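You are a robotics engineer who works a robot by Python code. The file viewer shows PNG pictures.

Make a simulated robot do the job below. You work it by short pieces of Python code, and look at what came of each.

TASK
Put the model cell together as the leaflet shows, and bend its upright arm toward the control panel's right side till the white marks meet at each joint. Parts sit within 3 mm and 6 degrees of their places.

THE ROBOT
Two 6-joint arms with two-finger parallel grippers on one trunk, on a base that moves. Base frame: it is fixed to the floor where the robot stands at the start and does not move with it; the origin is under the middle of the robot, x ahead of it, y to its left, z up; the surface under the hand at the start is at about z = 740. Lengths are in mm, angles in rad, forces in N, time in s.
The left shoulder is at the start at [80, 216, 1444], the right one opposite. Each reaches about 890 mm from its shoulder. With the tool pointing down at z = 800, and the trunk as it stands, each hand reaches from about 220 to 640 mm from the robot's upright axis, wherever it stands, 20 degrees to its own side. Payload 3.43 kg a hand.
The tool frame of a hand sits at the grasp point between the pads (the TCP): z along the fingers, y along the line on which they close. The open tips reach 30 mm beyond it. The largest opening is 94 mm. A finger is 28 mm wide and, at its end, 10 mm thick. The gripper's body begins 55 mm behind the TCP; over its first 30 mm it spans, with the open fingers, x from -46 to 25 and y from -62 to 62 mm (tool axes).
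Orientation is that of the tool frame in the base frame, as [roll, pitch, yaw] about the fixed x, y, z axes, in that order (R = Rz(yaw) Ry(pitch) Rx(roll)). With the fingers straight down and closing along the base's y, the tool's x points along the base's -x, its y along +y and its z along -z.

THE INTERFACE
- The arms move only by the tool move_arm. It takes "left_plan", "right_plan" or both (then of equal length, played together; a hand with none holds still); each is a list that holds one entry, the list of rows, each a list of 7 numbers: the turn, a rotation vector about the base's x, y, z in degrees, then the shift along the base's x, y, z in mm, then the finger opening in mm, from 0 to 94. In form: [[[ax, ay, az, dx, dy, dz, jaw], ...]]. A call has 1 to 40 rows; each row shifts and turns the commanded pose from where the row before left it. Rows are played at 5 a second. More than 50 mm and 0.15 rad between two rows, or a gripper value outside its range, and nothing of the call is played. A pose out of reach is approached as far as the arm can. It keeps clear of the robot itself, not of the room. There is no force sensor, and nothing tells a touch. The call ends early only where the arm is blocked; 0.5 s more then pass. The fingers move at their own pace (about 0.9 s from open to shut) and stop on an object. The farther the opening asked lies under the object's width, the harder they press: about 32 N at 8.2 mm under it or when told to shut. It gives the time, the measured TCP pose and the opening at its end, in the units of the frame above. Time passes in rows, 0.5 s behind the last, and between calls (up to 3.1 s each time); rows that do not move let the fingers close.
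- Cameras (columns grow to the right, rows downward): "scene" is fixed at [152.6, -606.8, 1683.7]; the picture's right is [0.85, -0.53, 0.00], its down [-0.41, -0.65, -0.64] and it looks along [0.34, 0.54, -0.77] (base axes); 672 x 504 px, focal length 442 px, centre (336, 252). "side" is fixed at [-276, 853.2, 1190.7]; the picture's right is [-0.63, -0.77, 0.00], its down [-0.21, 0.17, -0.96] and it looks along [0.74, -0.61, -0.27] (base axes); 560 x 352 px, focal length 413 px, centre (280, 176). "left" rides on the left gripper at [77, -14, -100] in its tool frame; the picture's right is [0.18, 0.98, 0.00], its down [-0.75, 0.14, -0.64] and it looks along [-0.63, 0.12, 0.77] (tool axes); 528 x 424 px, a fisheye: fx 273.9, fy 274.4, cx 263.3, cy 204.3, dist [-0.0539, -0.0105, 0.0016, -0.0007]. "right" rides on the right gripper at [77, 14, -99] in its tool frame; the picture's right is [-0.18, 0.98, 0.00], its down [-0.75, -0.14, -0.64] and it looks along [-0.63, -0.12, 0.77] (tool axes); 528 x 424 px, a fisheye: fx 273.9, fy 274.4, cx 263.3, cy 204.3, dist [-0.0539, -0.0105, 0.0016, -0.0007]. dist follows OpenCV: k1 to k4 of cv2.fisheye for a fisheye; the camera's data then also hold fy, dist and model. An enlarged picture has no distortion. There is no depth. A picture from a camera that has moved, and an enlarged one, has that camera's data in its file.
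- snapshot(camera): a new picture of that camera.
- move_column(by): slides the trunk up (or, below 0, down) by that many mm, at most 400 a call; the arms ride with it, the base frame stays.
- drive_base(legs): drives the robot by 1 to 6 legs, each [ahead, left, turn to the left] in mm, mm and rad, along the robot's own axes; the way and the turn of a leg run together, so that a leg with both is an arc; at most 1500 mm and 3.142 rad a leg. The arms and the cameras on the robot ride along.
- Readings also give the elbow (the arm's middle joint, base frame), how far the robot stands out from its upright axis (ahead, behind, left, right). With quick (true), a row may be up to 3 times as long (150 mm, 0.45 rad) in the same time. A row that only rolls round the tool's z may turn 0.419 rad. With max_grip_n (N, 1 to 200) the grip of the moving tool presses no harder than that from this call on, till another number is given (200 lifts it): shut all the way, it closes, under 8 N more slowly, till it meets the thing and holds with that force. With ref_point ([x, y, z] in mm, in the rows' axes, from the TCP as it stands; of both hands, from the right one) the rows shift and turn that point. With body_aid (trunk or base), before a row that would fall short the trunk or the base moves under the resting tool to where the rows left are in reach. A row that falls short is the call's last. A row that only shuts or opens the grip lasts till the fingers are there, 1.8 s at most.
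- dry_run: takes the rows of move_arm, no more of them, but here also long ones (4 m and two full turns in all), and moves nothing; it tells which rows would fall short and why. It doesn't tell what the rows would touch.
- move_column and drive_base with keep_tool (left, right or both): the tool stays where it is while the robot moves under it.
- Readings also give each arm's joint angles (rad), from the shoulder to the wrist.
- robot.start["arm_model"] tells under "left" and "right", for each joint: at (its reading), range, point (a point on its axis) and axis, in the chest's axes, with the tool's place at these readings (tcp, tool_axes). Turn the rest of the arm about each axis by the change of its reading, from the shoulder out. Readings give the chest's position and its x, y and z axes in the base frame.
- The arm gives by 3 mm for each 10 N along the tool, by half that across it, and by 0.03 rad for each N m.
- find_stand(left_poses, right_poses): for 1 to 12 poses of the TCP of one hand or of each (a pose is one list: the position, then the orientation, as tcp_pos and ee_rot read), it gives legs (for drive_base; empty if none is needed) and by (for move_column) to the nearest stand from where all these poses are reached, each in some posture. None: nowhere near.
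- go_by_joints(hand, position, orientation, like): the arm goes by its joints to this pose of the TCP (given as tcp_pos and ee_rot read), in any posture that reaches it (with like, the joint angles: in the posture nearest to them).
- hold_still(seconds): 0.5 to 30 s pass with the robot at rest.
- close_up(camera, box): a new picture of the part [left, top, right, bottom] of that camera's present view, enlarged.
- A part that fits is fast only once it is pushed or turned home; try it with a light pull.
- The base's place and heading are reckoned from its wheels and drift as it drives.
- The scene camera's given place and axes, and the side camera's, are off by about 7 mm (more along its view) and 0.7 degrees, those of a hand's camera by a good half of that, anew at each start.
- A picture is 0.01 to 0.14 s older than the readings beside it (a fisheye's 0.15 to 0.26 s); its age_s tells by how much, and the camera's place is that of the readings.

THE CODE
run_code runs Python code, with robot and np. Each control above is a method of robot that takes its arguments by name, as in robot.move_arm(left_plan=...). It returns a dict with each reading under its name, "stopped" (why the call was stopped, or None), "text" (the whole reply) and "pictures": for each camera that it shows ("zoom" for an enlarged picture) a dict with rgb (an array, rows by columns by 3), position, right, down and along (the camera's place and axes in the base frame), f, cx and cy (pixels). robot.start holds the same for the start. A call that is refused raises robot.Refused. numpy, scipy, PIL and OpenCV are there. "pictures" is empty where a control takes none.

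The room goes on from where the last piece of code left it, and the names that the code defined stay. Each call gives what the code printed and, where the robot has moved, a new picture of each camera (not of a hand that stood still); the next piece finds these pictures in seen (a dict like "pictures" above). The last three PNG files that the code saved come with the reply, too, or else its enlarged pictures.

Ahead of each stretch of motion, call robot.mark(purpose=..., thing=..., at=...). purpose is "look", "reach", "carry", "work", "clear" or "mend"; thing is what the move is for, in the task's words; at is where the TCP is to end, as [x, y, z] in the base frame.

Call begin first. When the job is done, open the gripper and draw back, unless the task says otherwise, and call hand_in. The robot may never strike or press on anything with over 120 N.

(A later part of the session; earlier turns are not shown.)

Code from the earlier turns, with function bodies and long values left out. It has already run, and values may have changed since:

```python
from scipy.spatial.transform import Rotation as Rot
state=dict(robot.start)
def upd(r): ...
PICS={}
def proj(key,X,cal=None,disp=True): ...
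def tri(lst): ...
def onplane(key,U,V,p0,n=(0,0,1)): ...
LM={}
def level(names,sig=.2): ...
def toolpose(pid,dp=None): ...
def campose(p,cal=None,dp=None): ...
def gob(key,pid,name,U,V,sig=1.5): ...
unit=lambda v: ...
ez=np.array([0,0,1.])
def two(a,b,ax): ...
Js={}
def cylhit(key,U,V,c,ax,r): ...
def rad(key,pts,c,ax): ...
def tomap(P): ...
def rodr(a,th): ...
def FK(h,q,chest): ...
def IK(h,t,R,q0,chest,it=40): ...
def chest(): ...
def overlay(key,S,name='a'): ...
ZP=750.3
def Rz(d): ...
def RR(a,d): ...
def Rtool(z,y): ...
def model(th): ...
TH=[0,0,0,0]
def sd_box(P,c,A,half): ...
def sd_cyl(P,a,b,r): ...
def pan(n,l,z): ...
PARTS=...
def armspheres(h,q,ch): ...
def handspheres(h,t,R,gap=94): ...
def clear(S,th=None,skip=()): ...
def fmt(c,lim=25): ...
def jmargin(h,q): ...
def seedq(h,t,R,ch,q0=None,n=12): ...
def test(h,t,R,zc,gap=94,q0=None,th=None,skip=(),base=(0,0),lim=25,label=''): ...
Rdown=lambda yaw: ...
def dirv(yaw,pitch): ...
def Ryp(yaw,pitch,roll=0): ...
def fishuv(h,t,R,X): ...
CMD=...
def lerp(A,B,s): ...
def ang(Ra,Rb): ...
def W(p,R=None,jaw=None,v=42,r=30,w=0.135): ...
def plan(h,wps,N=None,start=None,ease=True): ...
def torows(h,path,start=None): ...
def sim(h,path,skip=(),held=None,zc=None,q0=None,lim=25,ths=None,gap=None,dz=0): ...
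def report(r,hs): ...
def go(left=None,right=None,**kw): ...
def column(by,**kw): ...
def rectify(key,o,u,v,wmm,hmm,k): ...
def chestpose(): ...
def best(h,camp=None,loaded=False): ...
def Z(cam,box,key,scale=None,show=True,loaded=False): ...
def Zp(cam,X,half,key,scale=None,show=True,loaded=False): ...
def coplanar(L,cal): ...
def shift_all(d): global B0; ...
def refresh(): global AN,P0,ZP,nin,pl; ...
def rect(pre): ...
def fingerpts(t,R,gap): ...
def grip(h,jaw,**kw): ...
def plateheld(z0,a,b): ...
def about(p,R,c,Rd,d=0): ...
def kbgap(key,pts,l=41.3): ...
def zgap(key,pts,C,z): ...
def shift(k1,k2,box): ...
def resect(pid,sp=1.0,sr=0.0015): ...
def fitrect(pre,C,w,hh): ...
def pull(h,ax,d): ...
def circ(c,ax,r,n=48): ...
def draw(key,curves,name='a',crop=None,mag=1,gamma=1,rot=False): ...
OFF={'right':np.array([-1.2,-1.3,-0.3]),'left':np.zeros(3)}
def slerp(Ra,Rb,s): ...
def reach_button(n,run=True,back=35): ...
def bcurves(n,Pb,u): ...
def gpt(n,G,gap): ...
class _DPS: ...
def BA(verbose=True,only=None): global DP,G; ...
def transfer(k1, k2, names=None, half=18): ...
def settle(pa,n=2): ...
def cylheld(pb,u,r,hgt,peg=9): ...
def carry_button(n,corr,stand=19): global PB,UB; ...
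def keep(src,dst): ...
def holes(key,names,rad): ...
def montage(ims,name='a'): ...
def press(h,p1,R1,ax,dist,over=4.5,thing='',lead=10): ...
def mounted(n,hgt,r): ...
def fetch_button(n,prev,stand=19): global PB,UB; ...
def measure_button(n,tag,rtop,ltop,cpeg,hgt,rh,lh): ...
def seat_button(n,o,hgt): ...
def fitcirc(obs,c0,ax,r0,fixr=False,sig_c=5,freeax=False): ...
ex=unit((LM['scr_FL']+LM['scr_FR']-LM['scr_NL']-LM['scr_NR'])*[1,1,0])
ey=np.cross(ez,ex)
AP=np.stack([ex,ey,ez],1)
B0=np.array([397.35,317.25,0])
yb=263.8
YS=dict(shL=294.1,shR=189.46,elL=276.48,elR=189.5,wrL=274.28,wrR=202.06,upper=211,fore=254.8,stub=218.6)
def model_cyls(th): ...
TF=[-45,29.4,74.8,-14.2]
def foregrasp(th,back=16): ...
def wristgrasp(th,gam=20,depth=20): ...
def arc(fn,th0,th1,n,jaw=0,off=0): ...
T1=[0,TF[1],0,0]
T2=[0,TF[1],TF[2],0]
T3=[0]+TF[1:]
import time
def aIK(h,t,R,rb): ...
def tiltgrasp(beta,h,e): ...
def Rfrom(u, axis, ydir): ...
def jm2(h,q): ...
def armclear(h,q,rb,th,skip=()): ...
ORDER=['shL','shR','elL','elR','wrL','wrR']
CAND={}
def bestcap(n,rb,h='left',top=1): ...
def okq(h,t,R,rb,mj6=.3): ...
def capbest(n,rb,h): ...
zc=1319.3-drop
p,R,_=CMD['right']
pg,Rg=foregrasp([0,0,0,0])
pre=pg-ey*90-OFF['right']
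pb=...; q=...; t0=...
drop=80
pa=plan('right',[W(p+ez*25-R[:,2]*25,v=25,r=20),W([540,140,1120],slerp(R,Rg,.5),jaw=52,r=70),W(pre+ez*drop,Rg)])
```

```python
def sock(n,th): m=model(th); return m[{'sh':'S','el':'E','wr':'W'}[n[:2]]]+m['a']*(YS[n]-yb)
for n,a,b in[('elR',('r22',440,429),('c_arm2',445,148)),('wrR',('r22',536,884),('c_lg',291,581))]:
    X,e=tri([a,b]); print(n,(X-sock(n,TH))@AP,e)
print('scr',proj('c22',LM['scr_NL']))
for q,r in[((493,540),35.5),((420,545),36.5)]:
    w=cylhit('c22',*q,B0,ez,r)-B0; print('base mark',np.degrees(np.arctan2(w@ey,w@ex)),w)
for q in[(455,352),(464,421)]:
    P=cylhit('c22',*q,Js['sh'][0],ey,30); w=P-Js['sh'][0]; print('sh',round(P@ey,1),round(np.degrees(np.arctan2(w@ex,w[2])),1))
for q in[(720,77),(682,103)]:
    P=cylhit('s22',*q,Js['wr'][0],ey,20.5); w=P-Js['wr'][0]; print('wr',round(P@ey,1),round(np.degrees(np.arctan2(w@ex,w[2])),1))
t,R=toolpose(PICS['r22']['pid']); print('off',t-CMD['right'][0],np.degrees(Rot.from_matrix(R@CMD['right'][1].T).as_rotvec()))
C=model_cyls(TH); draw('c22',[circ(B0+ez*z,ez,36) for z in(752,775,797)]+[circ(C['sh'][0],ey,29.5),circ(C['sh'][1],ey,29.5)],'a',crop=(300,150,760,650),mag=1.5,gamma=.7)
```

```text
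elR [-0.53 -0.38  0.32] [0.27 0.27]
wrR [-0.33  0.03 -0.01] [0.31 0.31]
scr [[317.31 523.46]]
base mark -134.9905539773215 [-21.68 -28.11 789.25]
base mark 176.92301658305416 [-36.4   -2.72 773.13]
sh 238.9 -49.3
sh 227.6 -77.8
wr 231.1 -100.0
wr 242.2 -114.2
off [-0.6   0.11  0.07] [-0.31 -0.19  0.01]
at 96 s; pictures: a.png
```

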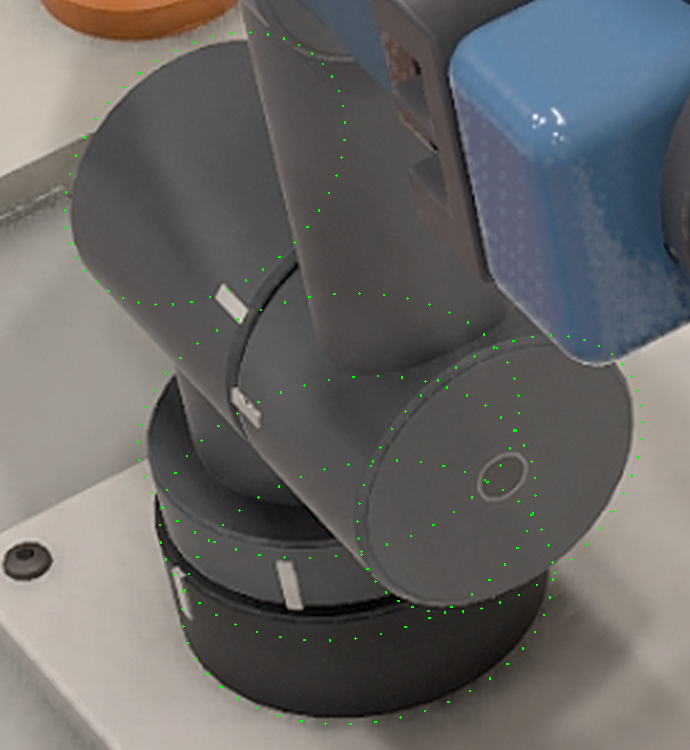

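```python
OFF['right']=np.array([-0.3,0.0,0.1]); TF=[-45.3,29.3,74.9,-14.2]; T1=[0,TF[1],0,0]; T2=[0,TF[1],TF[2],0]; T3=[0]+TF[1:]
pg,Rg=foregrasp(TH)
go(right=plan('right',[W(pg-OFF['right'],Rg,v=24)]))
grip('right',0); assert 25<state['right_finger_gap']<33
pb,ths=arc(foregrasp,TH,T1,12,off=OFF['right'])
robot.mark(purpose='work',thing="model arm's shoulder joint",at=pb[-1][0].tolist())
go(right=settle(pb,1)); TH=list(T1)
Zp('scene',model(TH)['S']+ez*20,56,'c23'); Zp('side',model(TH)['S'],47,'s23');
```

```text
right t= 97.1 tcp [ 400.2  291.6 1019.1] err [-0.65 -0.86 -0.66] tool-frame [ 0.66  0.75 -0.77] rot err [-0.36 -0.14  0.1 ] gap 51.6 fk err [-1.28 -0.38 -0.59] chest [-0.2, -0.3, 1239.5]
right t= 98.1 tcp [ 400.2  291.1 1019.2] err [-0.65 -1.36 -0.56] tool-frame [ 0.56  0.82 -1.26] rot err [-0.43 -0.11  0.05] gap 29.7 fk err [-0.42 -1.16  0.24] chest [-0.2, -0.5, 1239.5]
right t= 100.8 tcp [487.6 302.  996.6] err [-0.61 -1.73 -0.13] tool-frame [ 0.52  0.66 -1.64] rot err [-0.05 -0.1   0.42] gap 29.7 fk err [-1.3  -0.67  0.71] chest [-0.9, -0.9, 1239.5]
at 101 s; pictures: scene, right, side, c23.png, s23.png
```

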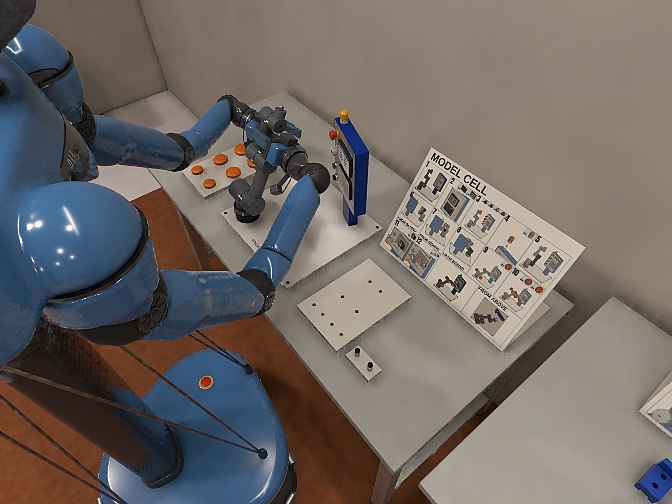

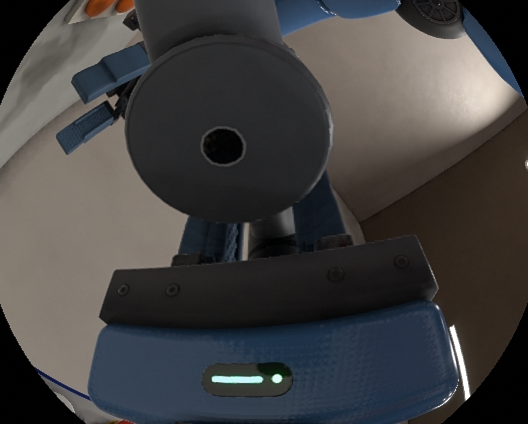

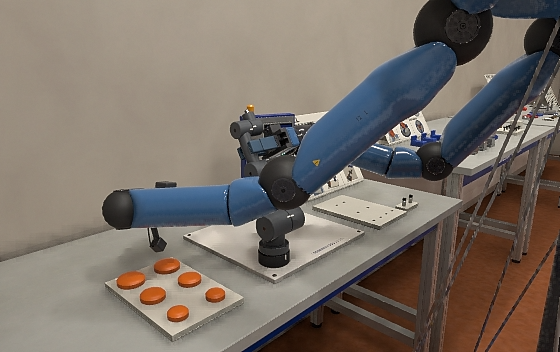

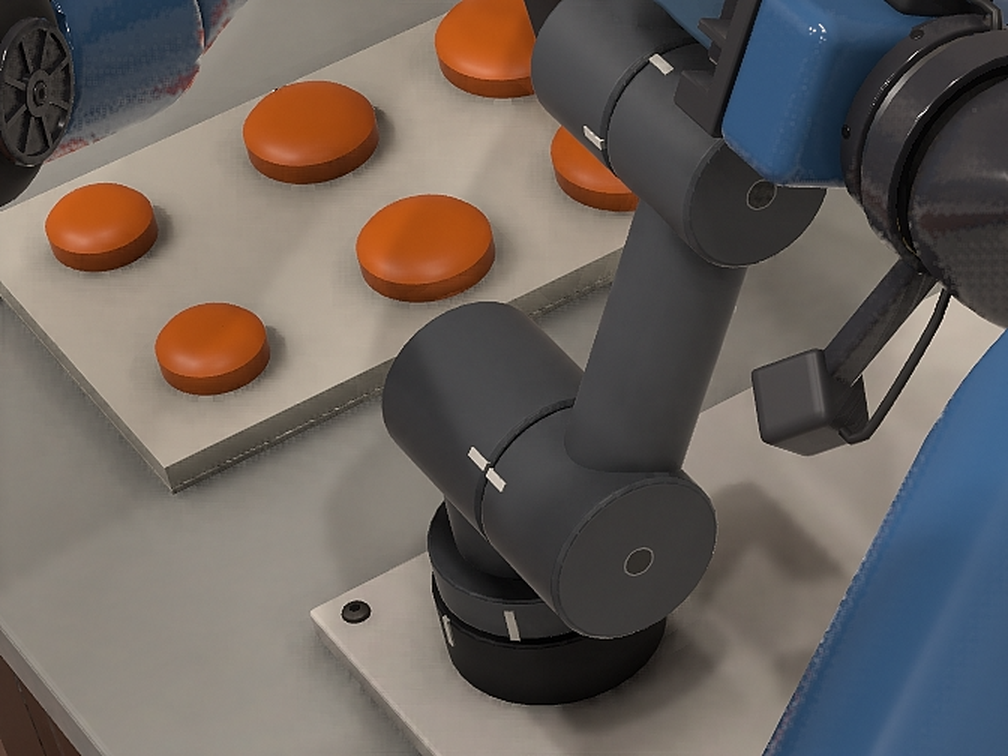

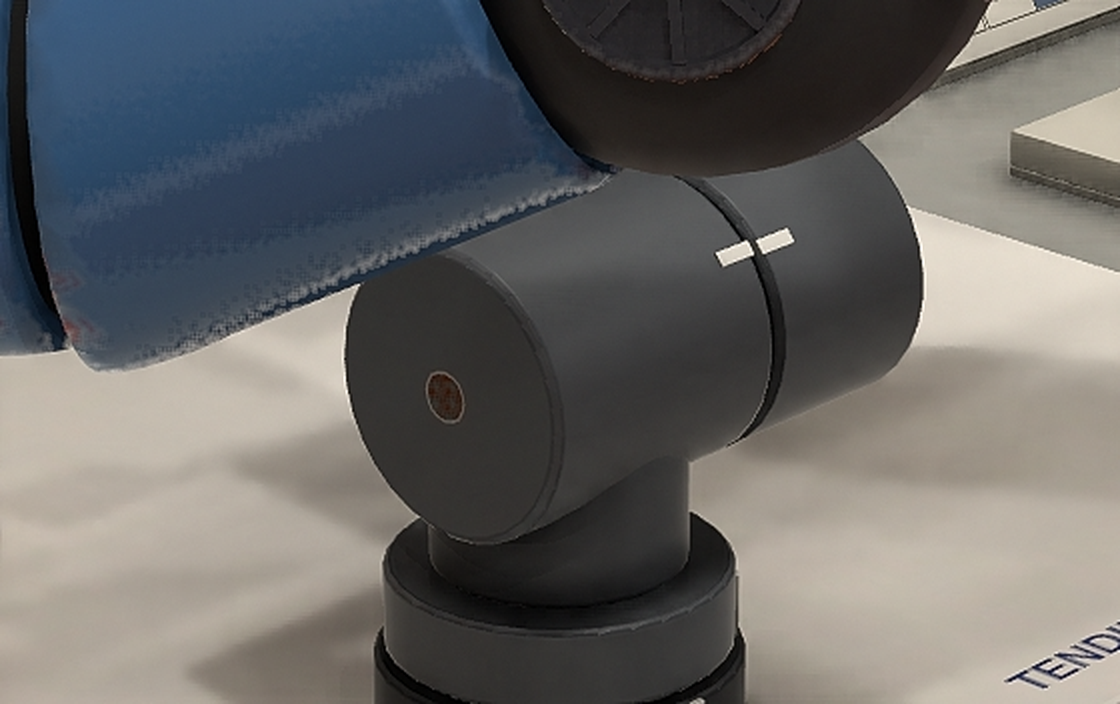

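```python
pb,ths=arc(foregrasp,T1,T2,16,off=OFF['right'])
print(max(ang(a[1],b[1]) for a,b in zip(pb,pb[1:])))
robot.mark(purpose='work',thing="model arm's elbow joint",at=pb[-1][0].tolist())
go(right=settle(pb,1)); TH=list(T2)
Zp('scene',model(TH)['E']-ez*40,56,'c24'); Zp('left',model(TH)['W']-ex*30,70,'l24');
```

```text
0.10460964717974512
right t= 104.6 tcp [515.9 306.7 936.2] err [ 1.5  -0.41  0.92] tool-frame [-1.16  1.25 -0.6 ] rot err [ 0.08 -0.67  0.36] gap 29.4 fk err [ 0.74 -0.42  1.7 ] chest [0.8, 0.6, 1239.6]
at 105 s; pictures: scene, right, side, c24.png, l24.png
```

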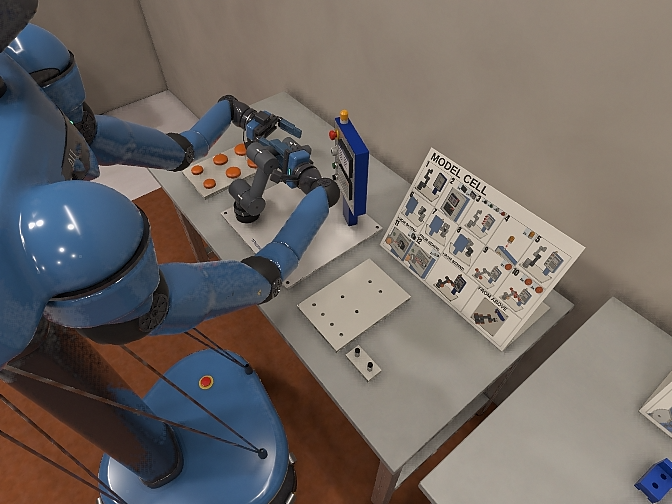

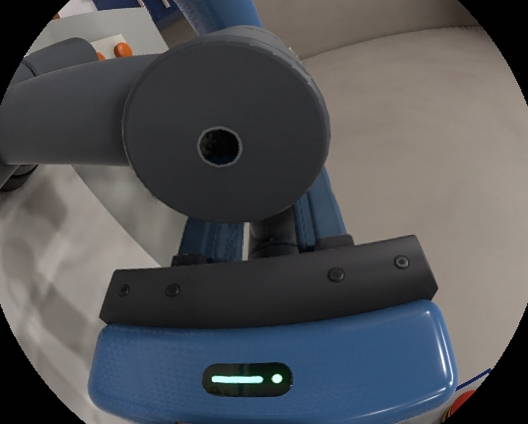

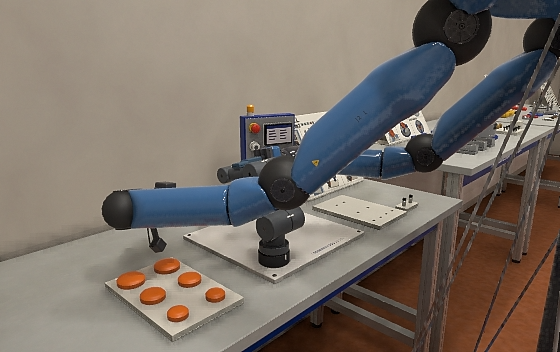

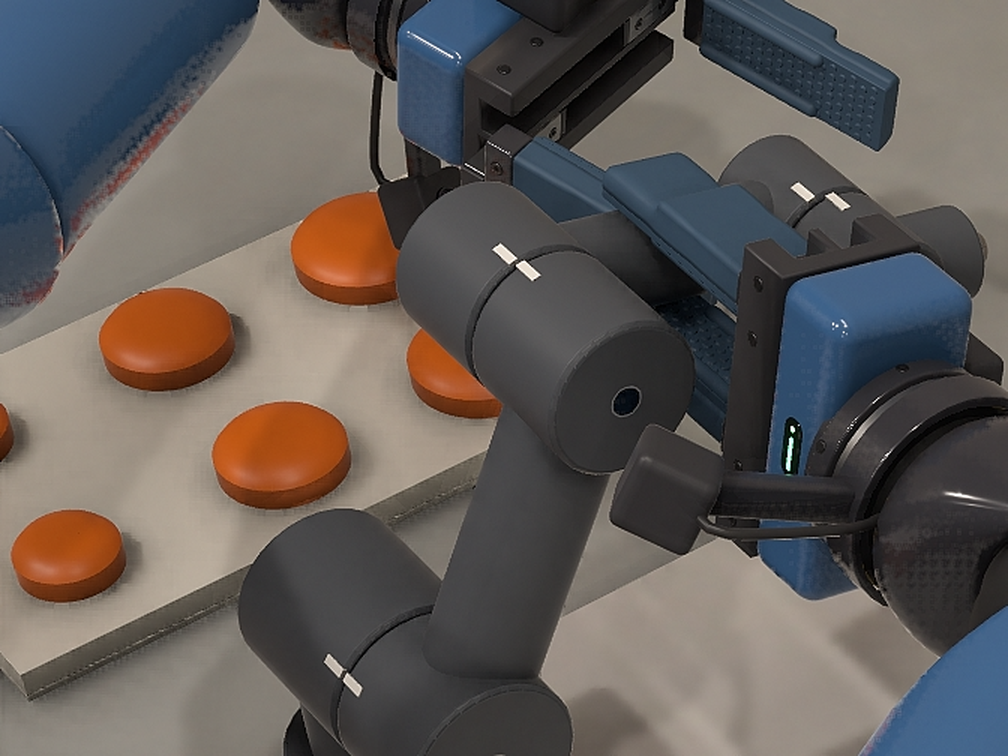

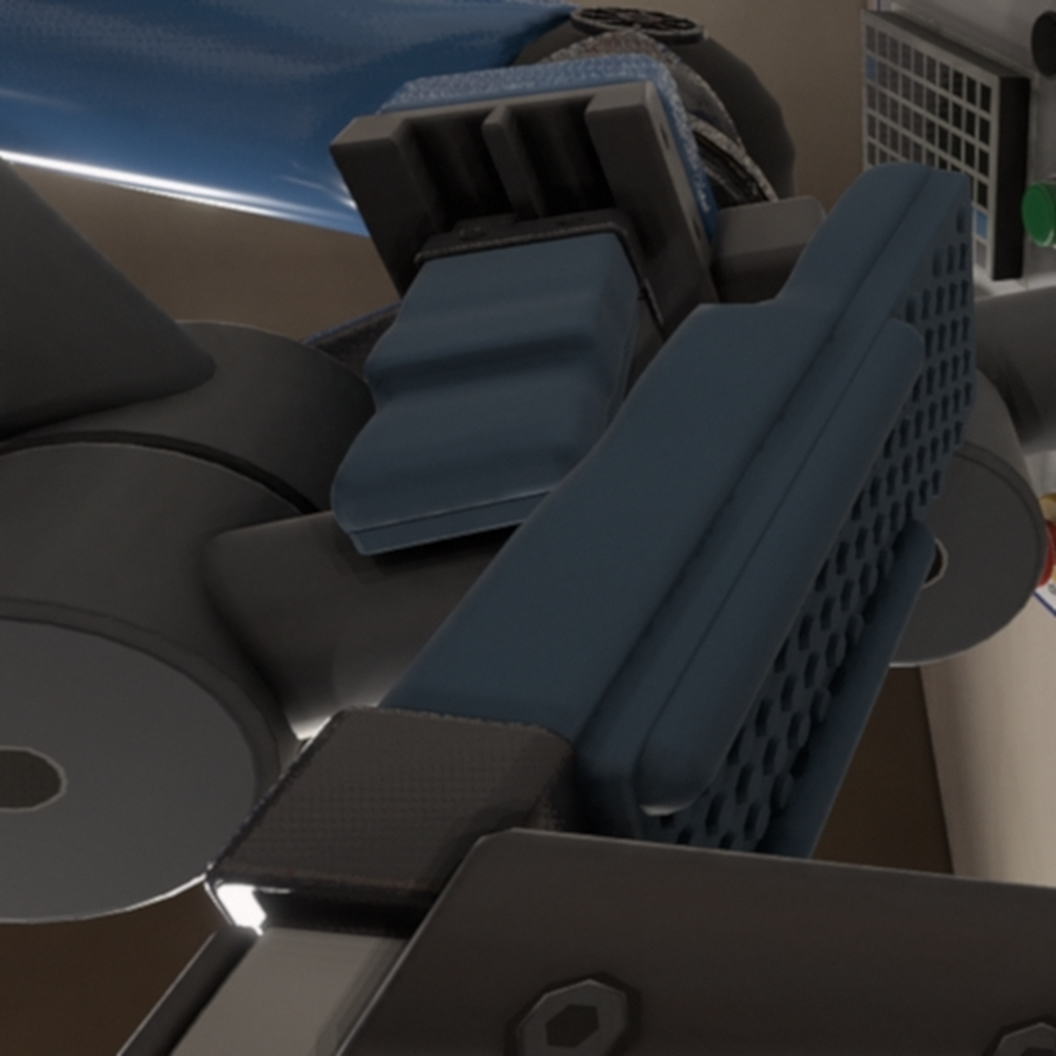

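```python
def wblob(key,U,V,rad=16):
    p=PICS[key]; s=p['scale']; g=p['rgb'].astype(float).min(2); u,v=int(U/s),int(V/s); r=int(rad/s)
    sub=g[v-r:v+r+1,u-r:u+r+1]; from scipy import ndimage as ni
    th=(np.median(sub)+sub[r-1:r+2,r-1:r+2].max())/2; lab,n=ni.label(sub>th); m=lab==lab[r,r]
    yy,xx=np.nonzero(m); return (xx.mean()+u-r+.5)*s,(yy.mean()+v-r+.5)*s
def markang(key,q,c,m,r):
    U,V=wblob(key,*q); P=cylhit(key,U,V,c,m['a'],r); w=P-c; return round(np.degrees(np.arctan2(w@m['d'],w[2])),1),round(w@m['a'],1),round(U,1),round(V,1)
m=model(TH); X=onplane('c24',626,401,sock('elR',TH),m['a']); w=X-m['S']; print('theta1 by socket',np.degrees(np.arctan2(w@m['d'],w[2])),np.hypot(w@m['d'],w[2]))
print('sh',[markang('c24',q,m['S'],m,29.7) for q in[(335,665),(352,685)]])
print('el',[markang('c24',q,m['E'],m,25.4) for q in[(504,254),(528,270)]])
print('wr',[markang('c24',q,m['W'],m,20.4) for q in[(802,192),(838,202)]])
C=model_cyls(TH); draw('c24',[circ(C[n][i],m['a'],C[n][2]-.6) for n in('el','wr') for i in(0,1)],'a',crop=(380,100,1000,500),mag=2,gamma=.7)
```

```text
theta1 by socket 30.264969933395275 124.97730510512353
sh [(np.float64(-49.7), np.float64(-24.4), np.float64(333.9), np.float64(665.4)), (np.float64(-49.4), np.float64(-35.5), np.float64(352.9), np.float64(684.6))]
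el [(np.float64(-9.8), np.float64(-25.9), np.float64(504.9), np.float64(253.9)), (np.float64(-7.4), np.float64(-36.7), np.float64(528.0), np.float64(270.3))]
wr [(np.float64(-4.6), np.float64(-20.3), np.float64(803.0), np.float64(192.0)), (np.float64(11.9), np.float64(-30.4), np.float64(837.8), np.float64(201.3))]
at 105 s; pictures: a.png
```

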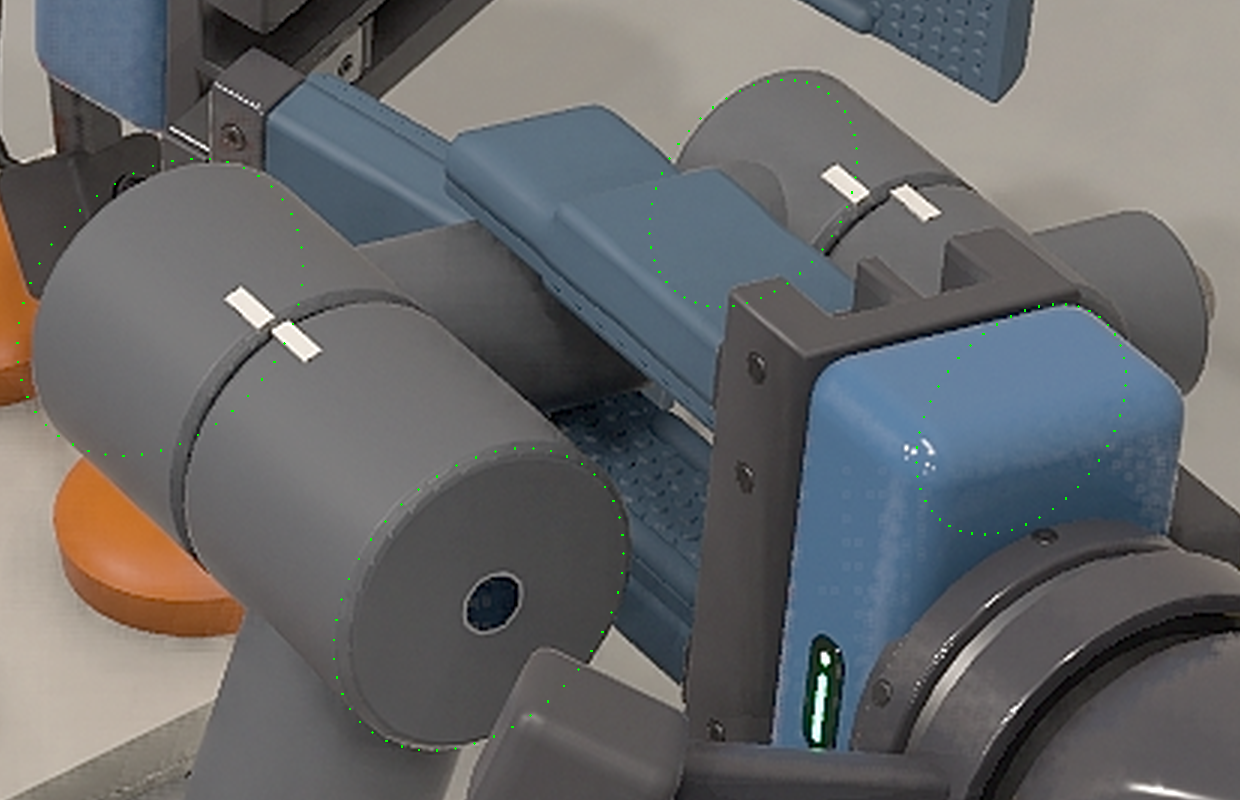

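```python
Ec=model([0,30.1,0,0])['E']; p,R,_=CMD['right']
pb=[(*about(p,R,Ec,RR(ey,a)),0) for a in(1.2,2.3)]
go(right=settle(pb,1))
Zp('scene',model(TH)['E']-ez*40,56,'c25',show=False)
TH=[0,30.1,75,0]; m=model(TH); X=onplane('c25',626,401,sock('elR',TH),m['a'])
print('sh',[markang('c25',q,m['S'],m,29.7) for q in[(335,665),(352,685)]])
print('el',[markang('c25',q,m['E'],m,25.4) for q in[(506,254),(528,270)]])
print('wr',[markang('c25',q,m['W'],m,20.4) for q in[(802,200),(838,208)]])
C=model_cyls(TH); draw('c25',[circ(C[n][i],m['a'],C[n][2]-.6) for n in('el','wr') for i in(0,1)],'a',crop=(380,100,1000,500),mag=2,gamma=.7)
```

```text
right t= 105.4 tcp [515.2 305.9 934. ] err [ 1.35 -1.14  0.8 ] tool-frame [-0.91  1.11 -1.31] rot err [ 0.09 -0.8   0.24] gap 29.4 fk err [-0.46  0.03  0.14] chest [0.8, 0.4, 1239.6]
sh [(np.float64(-49.7), np.float64(-24.4), np.float64(333.9), np.float64(665.4)), (np.float64(-49.4), np.float64(-35.5), np.float64(352.8), np.float64(684.5))]
el [(np.float64(-9.7), np.float64(-24.7), np.float64(507.7), np.float64(252.1)), (np.float64(-9.5), np.float64(-35.6), np.float64(528.2), np.float64(270.3))]
wr [(np.float64(-10.3), np.float64(-21.5), np.float64(803.5), np.float64(202.5)), (np.float64(4.4), np.float64(-32.5), np.float64(838.1), np.float64(212.2))]
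at 105 s; pictures: scene, side, a.png
```

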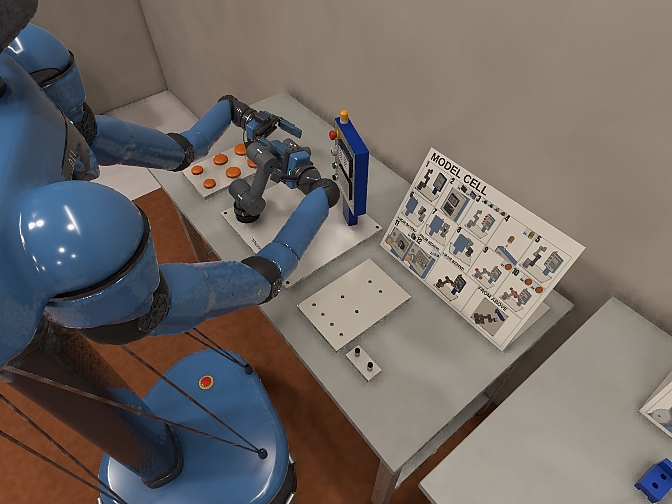

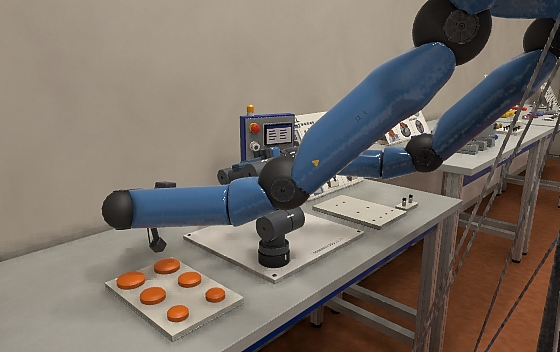

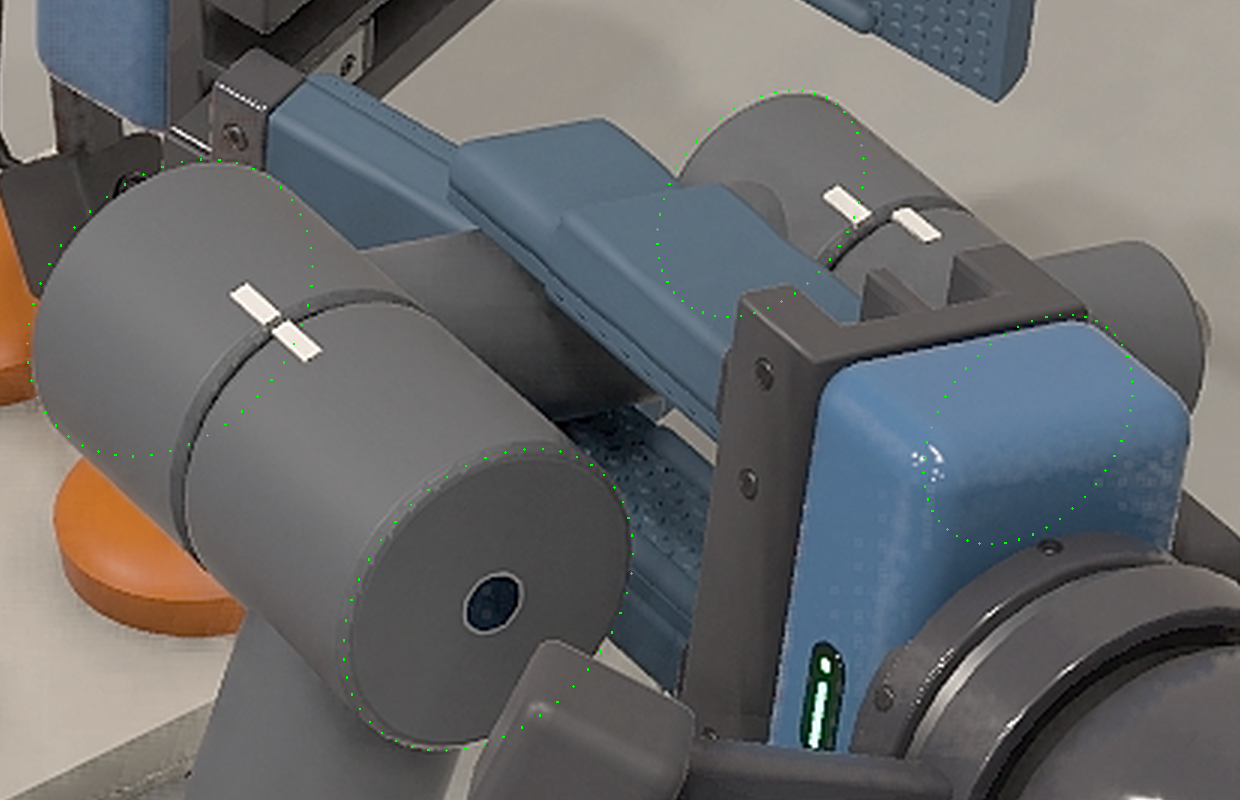

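```python
T2=[0,30.1,75,0]; TF=[-45.2,30.1,75,-15.0]; T3=[0]+TF[1:]; TH=list(T2)
p,R,_=CMD['right']; pg,Rg=wristgrasp(T2)
pa=plan('right',[W(p-ey*80,jaw=46,v=30,r=14),W(pg-Rg[:,2]*32,Rg,jaw=56,r=12,v=25),W(pg-OFF['right'],v=14)])
sim('right',pa,lim=30)
for P,Q,j in pa: print(fmt(clear(handspheres('right',P,Q,j)),14))
```

```text
right: rows 9 ikerr 0.0 jmargin 0.81 maxdq 0.13 qend [-0.57  0.49  1.2   1.33 -0.82  0.51] | fore:7(finger) wr:8(finger) stub:13(finger) el:20(body) kbm:20(wrist) mpin:23(finger) panel:23(wrist) upper:27(finger) mjog:28(body) scm:29(wrist) mgreen:30(body)
fore:7(finger)





wr:10(finger)
wr:8(finger)
wr:8(finger) stub:13(finger)
at 105 s; pictures: none, as the robot has not moved
```

```python
robot.mark(purpose='clear',thing="model arm's forearm",at=(p-ey*80).tolist())
grip('right',46)
robot.mark(purpose='reach',thing="model arm's wrist",at=pg.tolist())
go(right=settle(pa))
Z('right',[170,40,370,260],'r26',show=False); m=model(TH); C=model_cyls(TH)
draw('r26',[circ(sock('wrR',TH),m['a'],r) for r in(5,19)]+[circ(C['stub'][1],m['u3'],15)],'a',gamma=.6)
t,R=toolpose(PICS['r26']['pid']); print('off',t-CMD['right'][0])
```

```text
right t= 106.4 tcp [512.2 308.3 933.2] err [-1.65  1.26  0.  ] tool-frame [ 1.42 -0.42  1.46] rot err [-0.07  0.05  0.38] gap 45.7 fk err [-0.99  0.23  0.18] chest [0.1, 0.7, 1239.9]
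right t= 108.6 tcp [562.4 268.7 921.3] err [-0.11  1.23 -1.12] tool-frame [ 0.1  -1.07  1.27] rot err [0.44 0.23 0.28] gap 55.5 fk err [-0.88  0.64 -1.02] chest [0.3, 0.6, 1239.9]
off [-0.47  1.   -0.89]
at 109 s; pictures: scene, right, side, a.png
```

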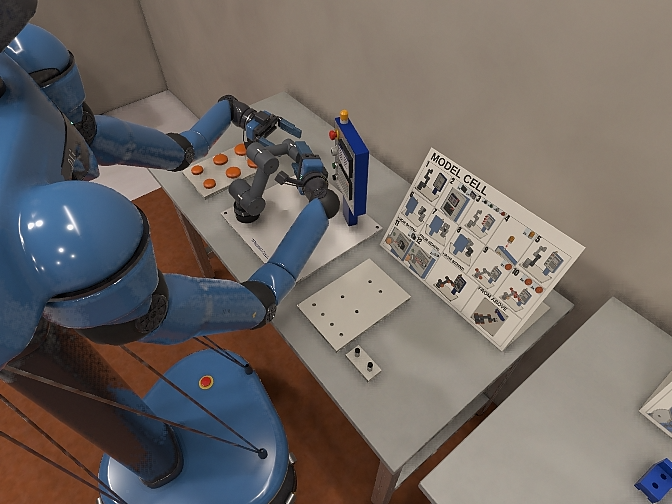

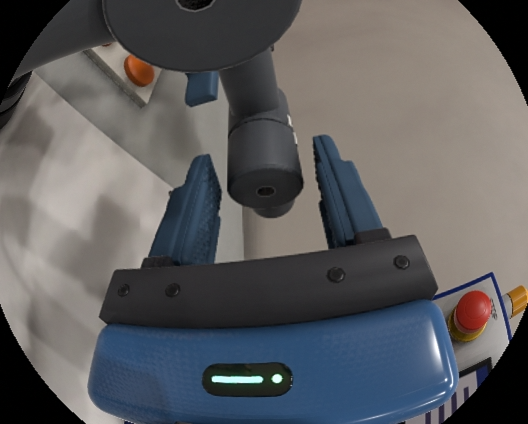

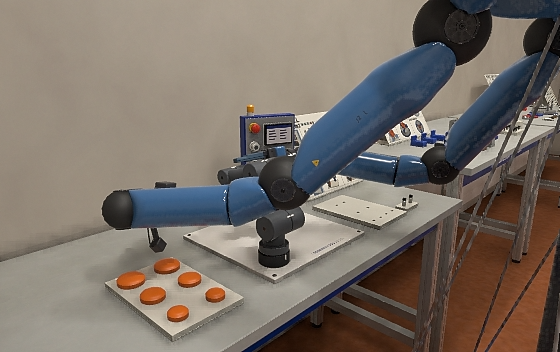

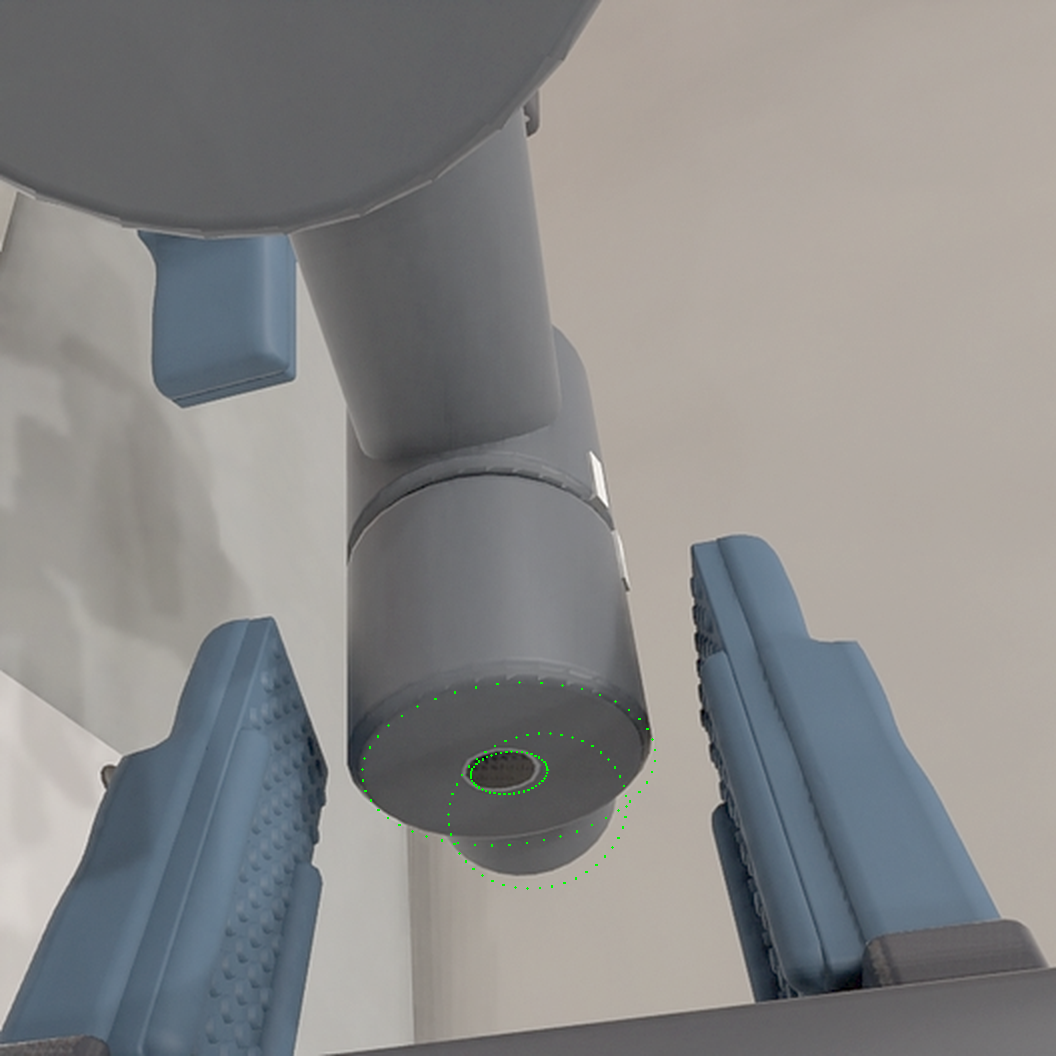

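```python
X=onplane('r26',501,769,sock('wrR',TH),m['a']); print('socket dev',(X-sock('wrR',TH))@AP,'in tool',R.T@(X-t))
off=t-CMD['right'][0]; Xc=X-off
grip('right',0); assert 35<state['right_finger_gap']<42
p,R,_=CMD['right']; s=np.linspace(0,1,7)[1:]; s=.5*(s+(1-np.cos(np.pi*s))/2)
pb=[(*about(p,R,Xc,RR(ey,-15.4*x)),0) for x in s]
robot.mark(purpose='work',thing="model arm's wrist joint",at=pb[-1][0].tolist())
go(right=settle(pb,1)); TH=list(T3)
Zp('scene',model(TH)['E']-ez*20+ex*20,56,'c27'); Z('right',[230,90,330,190],'r27',loaded=True);
```

```text
socket dev [-1.58 -0.   -0.48] in tool [-2.64  0.06  9.14]
right t= 109.6 tcp [562.6 268.9 921.7] err [ 0.09  1.43 -0.72] tool-frame [ 0.06 -0.63  1.47] rot err [0.33 0.26 0.31] gap 39.2 fk err [-0.29  0.95  0.03] chest [0.1, 0.6, 1239.9]
right t= 111.4 tcp [562.  268.3 920.1] err [-0.34  0.85 -0.84] tool-frame [ 0.52 -0.84  0.75] rot err [0.27 0.41 0.46] gap 39.2 fk err [-0.72  0.72 -0.64] chest [-0.3, -0.6, 1238.9]
at 111 s; pictures: scene, right, side, c27.png, r27.png
```

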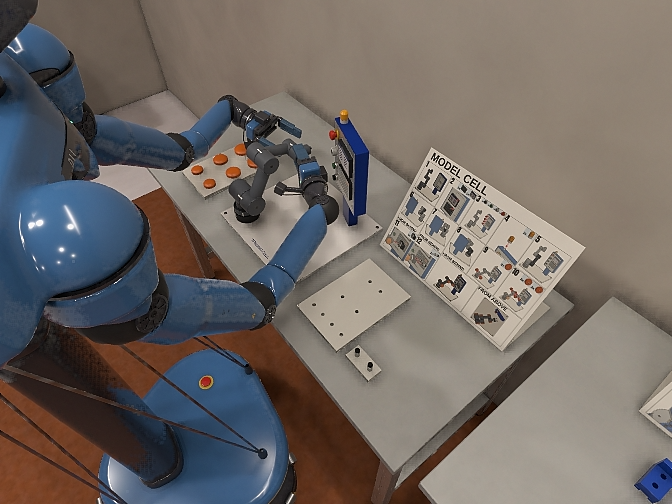

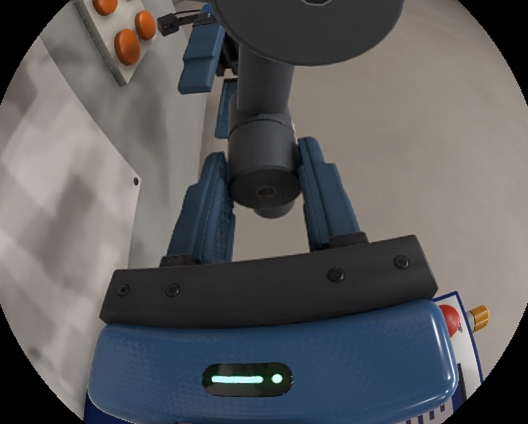

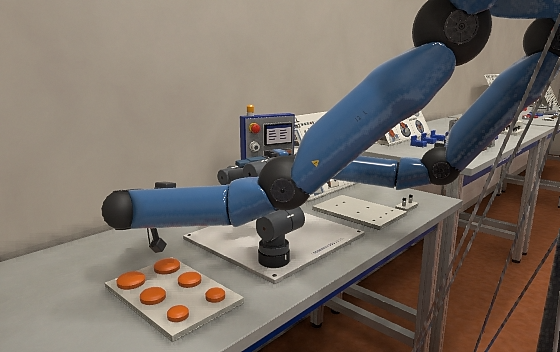

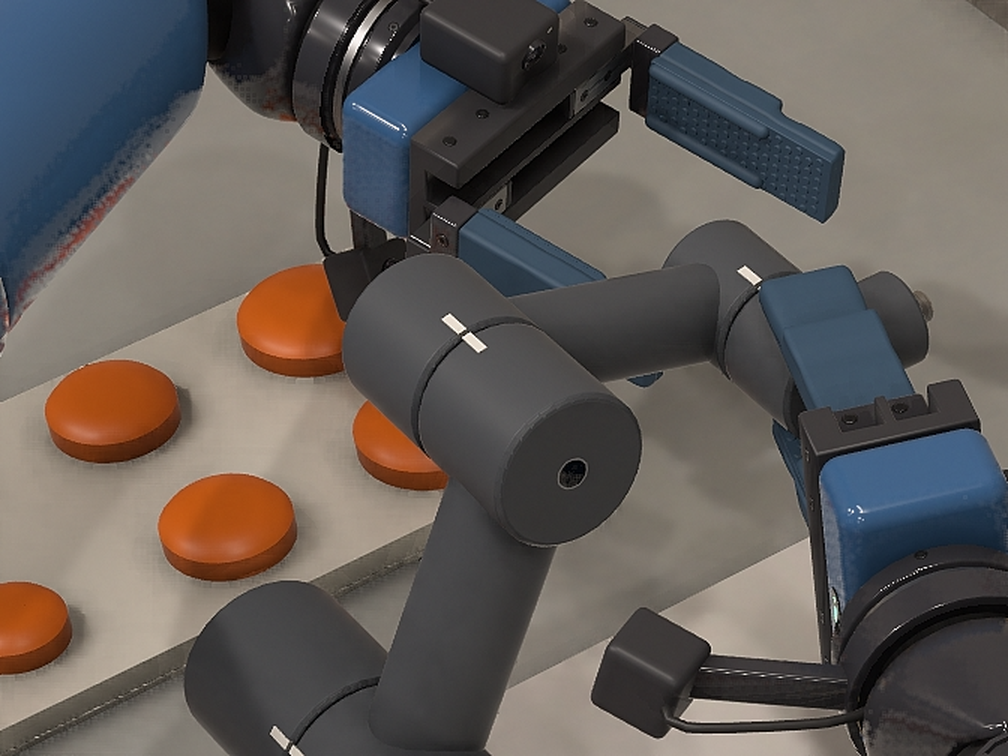

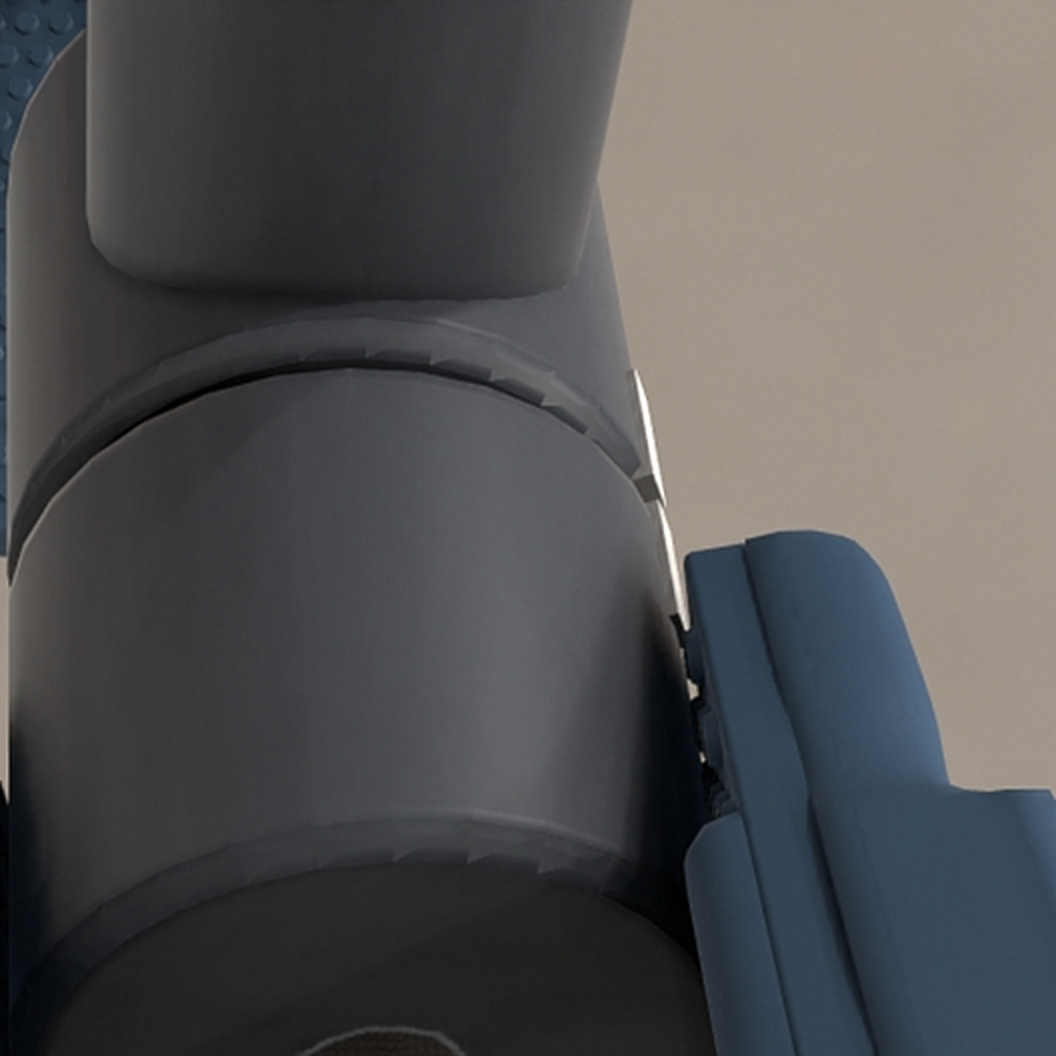

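```python
m=model(TH); C=model_cyls(TH)
cv=[circ(C['stub'][0]+m['u3']*z,m['u3'],r) for z,r in((37,15),(45.4,3.6))]+[circ(C['wr'][1],m['a'],19.4),circ(C['el'][0],m['a'],5)]
draw('c27',cv,'a',crop=(480,190,980,520),mag=2.4,gamma=.7)
p,R,_=CMD['right']; s=np.linspace(0,1,21)[1:]; s=.5*(s+(1-np.cos(np.pi*s))/2); Bc=B0-off*[1,1,0]
pb=[(*about(p,R,Bc,Rz(-45.3*x)),0) for x in s]
sim('right',pb,ths=[[-45.3*x]+TF[1:] for x in s],gap=40); print(robot.dry_run(right_plan=[torows('right',pb)])['text'])
```

```text
right: rows 20 ikerr 0.1 jmargin 0.55 maxdq 0.29 qend [-0.88 -0.    1.83 -0.92 -0.4   2.45] | wr:-0(finger) stub:4(finger) mpin:15(finger) fore:21(finger)
every row is in reach
at 111 s; pictures: scene, side, a.png
```

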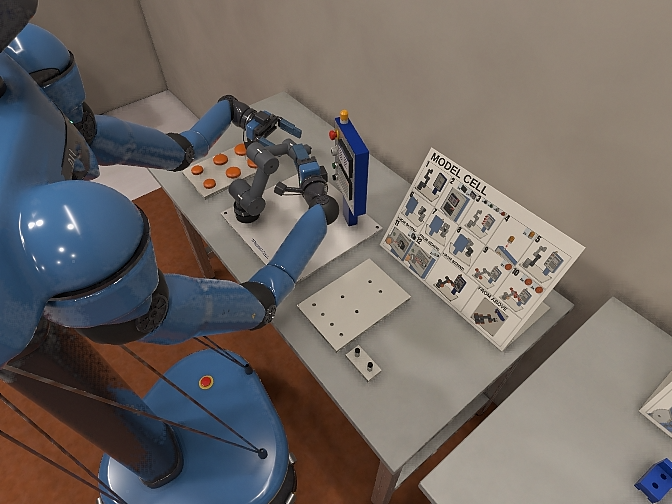

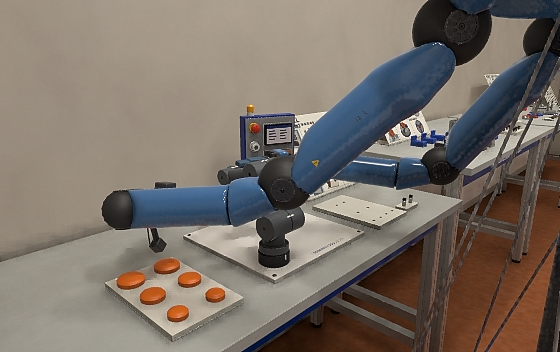

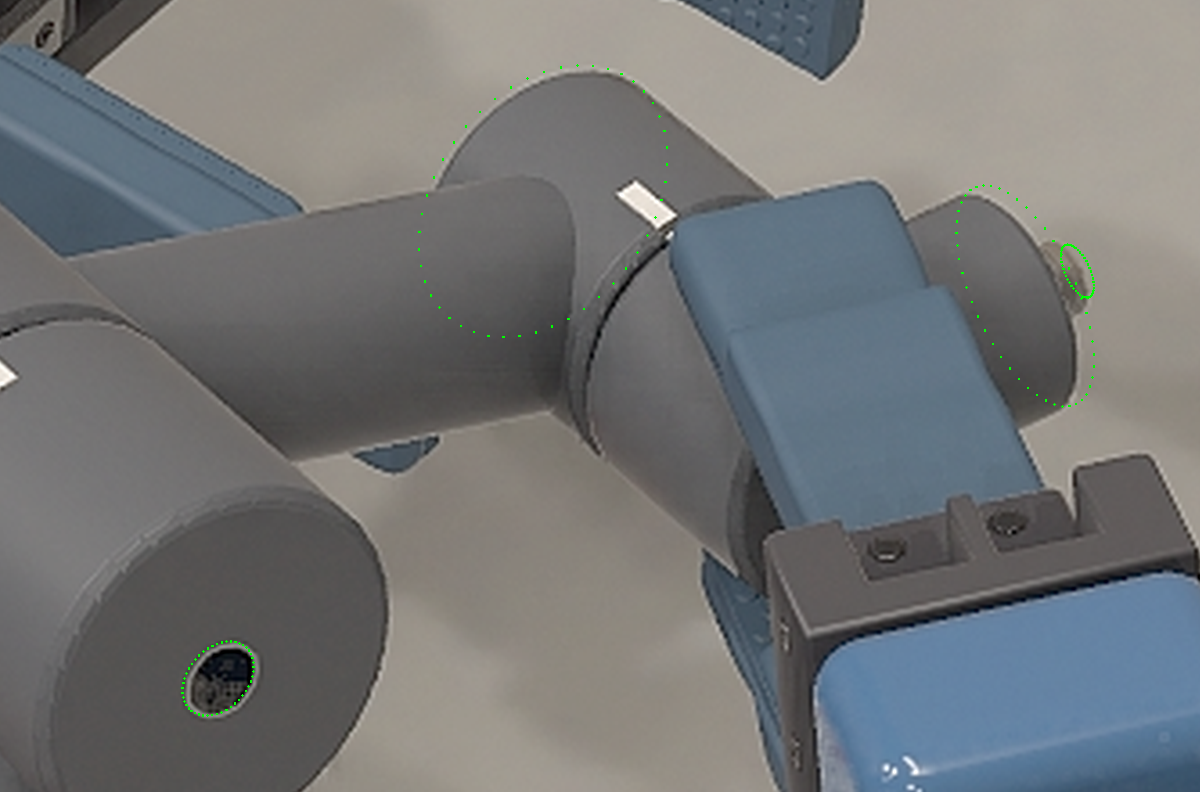

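```python
s=np.linspace(0,1,25)[1:]; s=.5*(s+(1-np.cos(np.pi*s))/2)
pb=[(*about(p,R,Bc,Rz(-45.3*x)),0) for x in s]
robot.mark(purpose='work',thing="model arm's base joint",at=pb[-1][0].tolist())
go(right=settle(pb,1)); TH=[-45,30.1,75,-15]
Zp('scene',model(TH)['E']-ez*40+ex*15,62,'c28'); Zp('side',B0+ez*805,40,'s28'); Zp('left',model(TH)['W']-ex*30,80,'l28');
```

```text
right t= 116.6 tcp [480.7 167.4 919.5] err [ 1.84  2.41 -1.44] tool-frame [ 1.08 -1.44  2.84] rot err [ 0.03  0.16 -0.02] gap 39.2 fk err [1.07 1.44 0.9 ] chest [1.6, 2.1, 1240.4]
at 117 s; pictures: scene, right, side, c28.png, s28.png, l28.png
```

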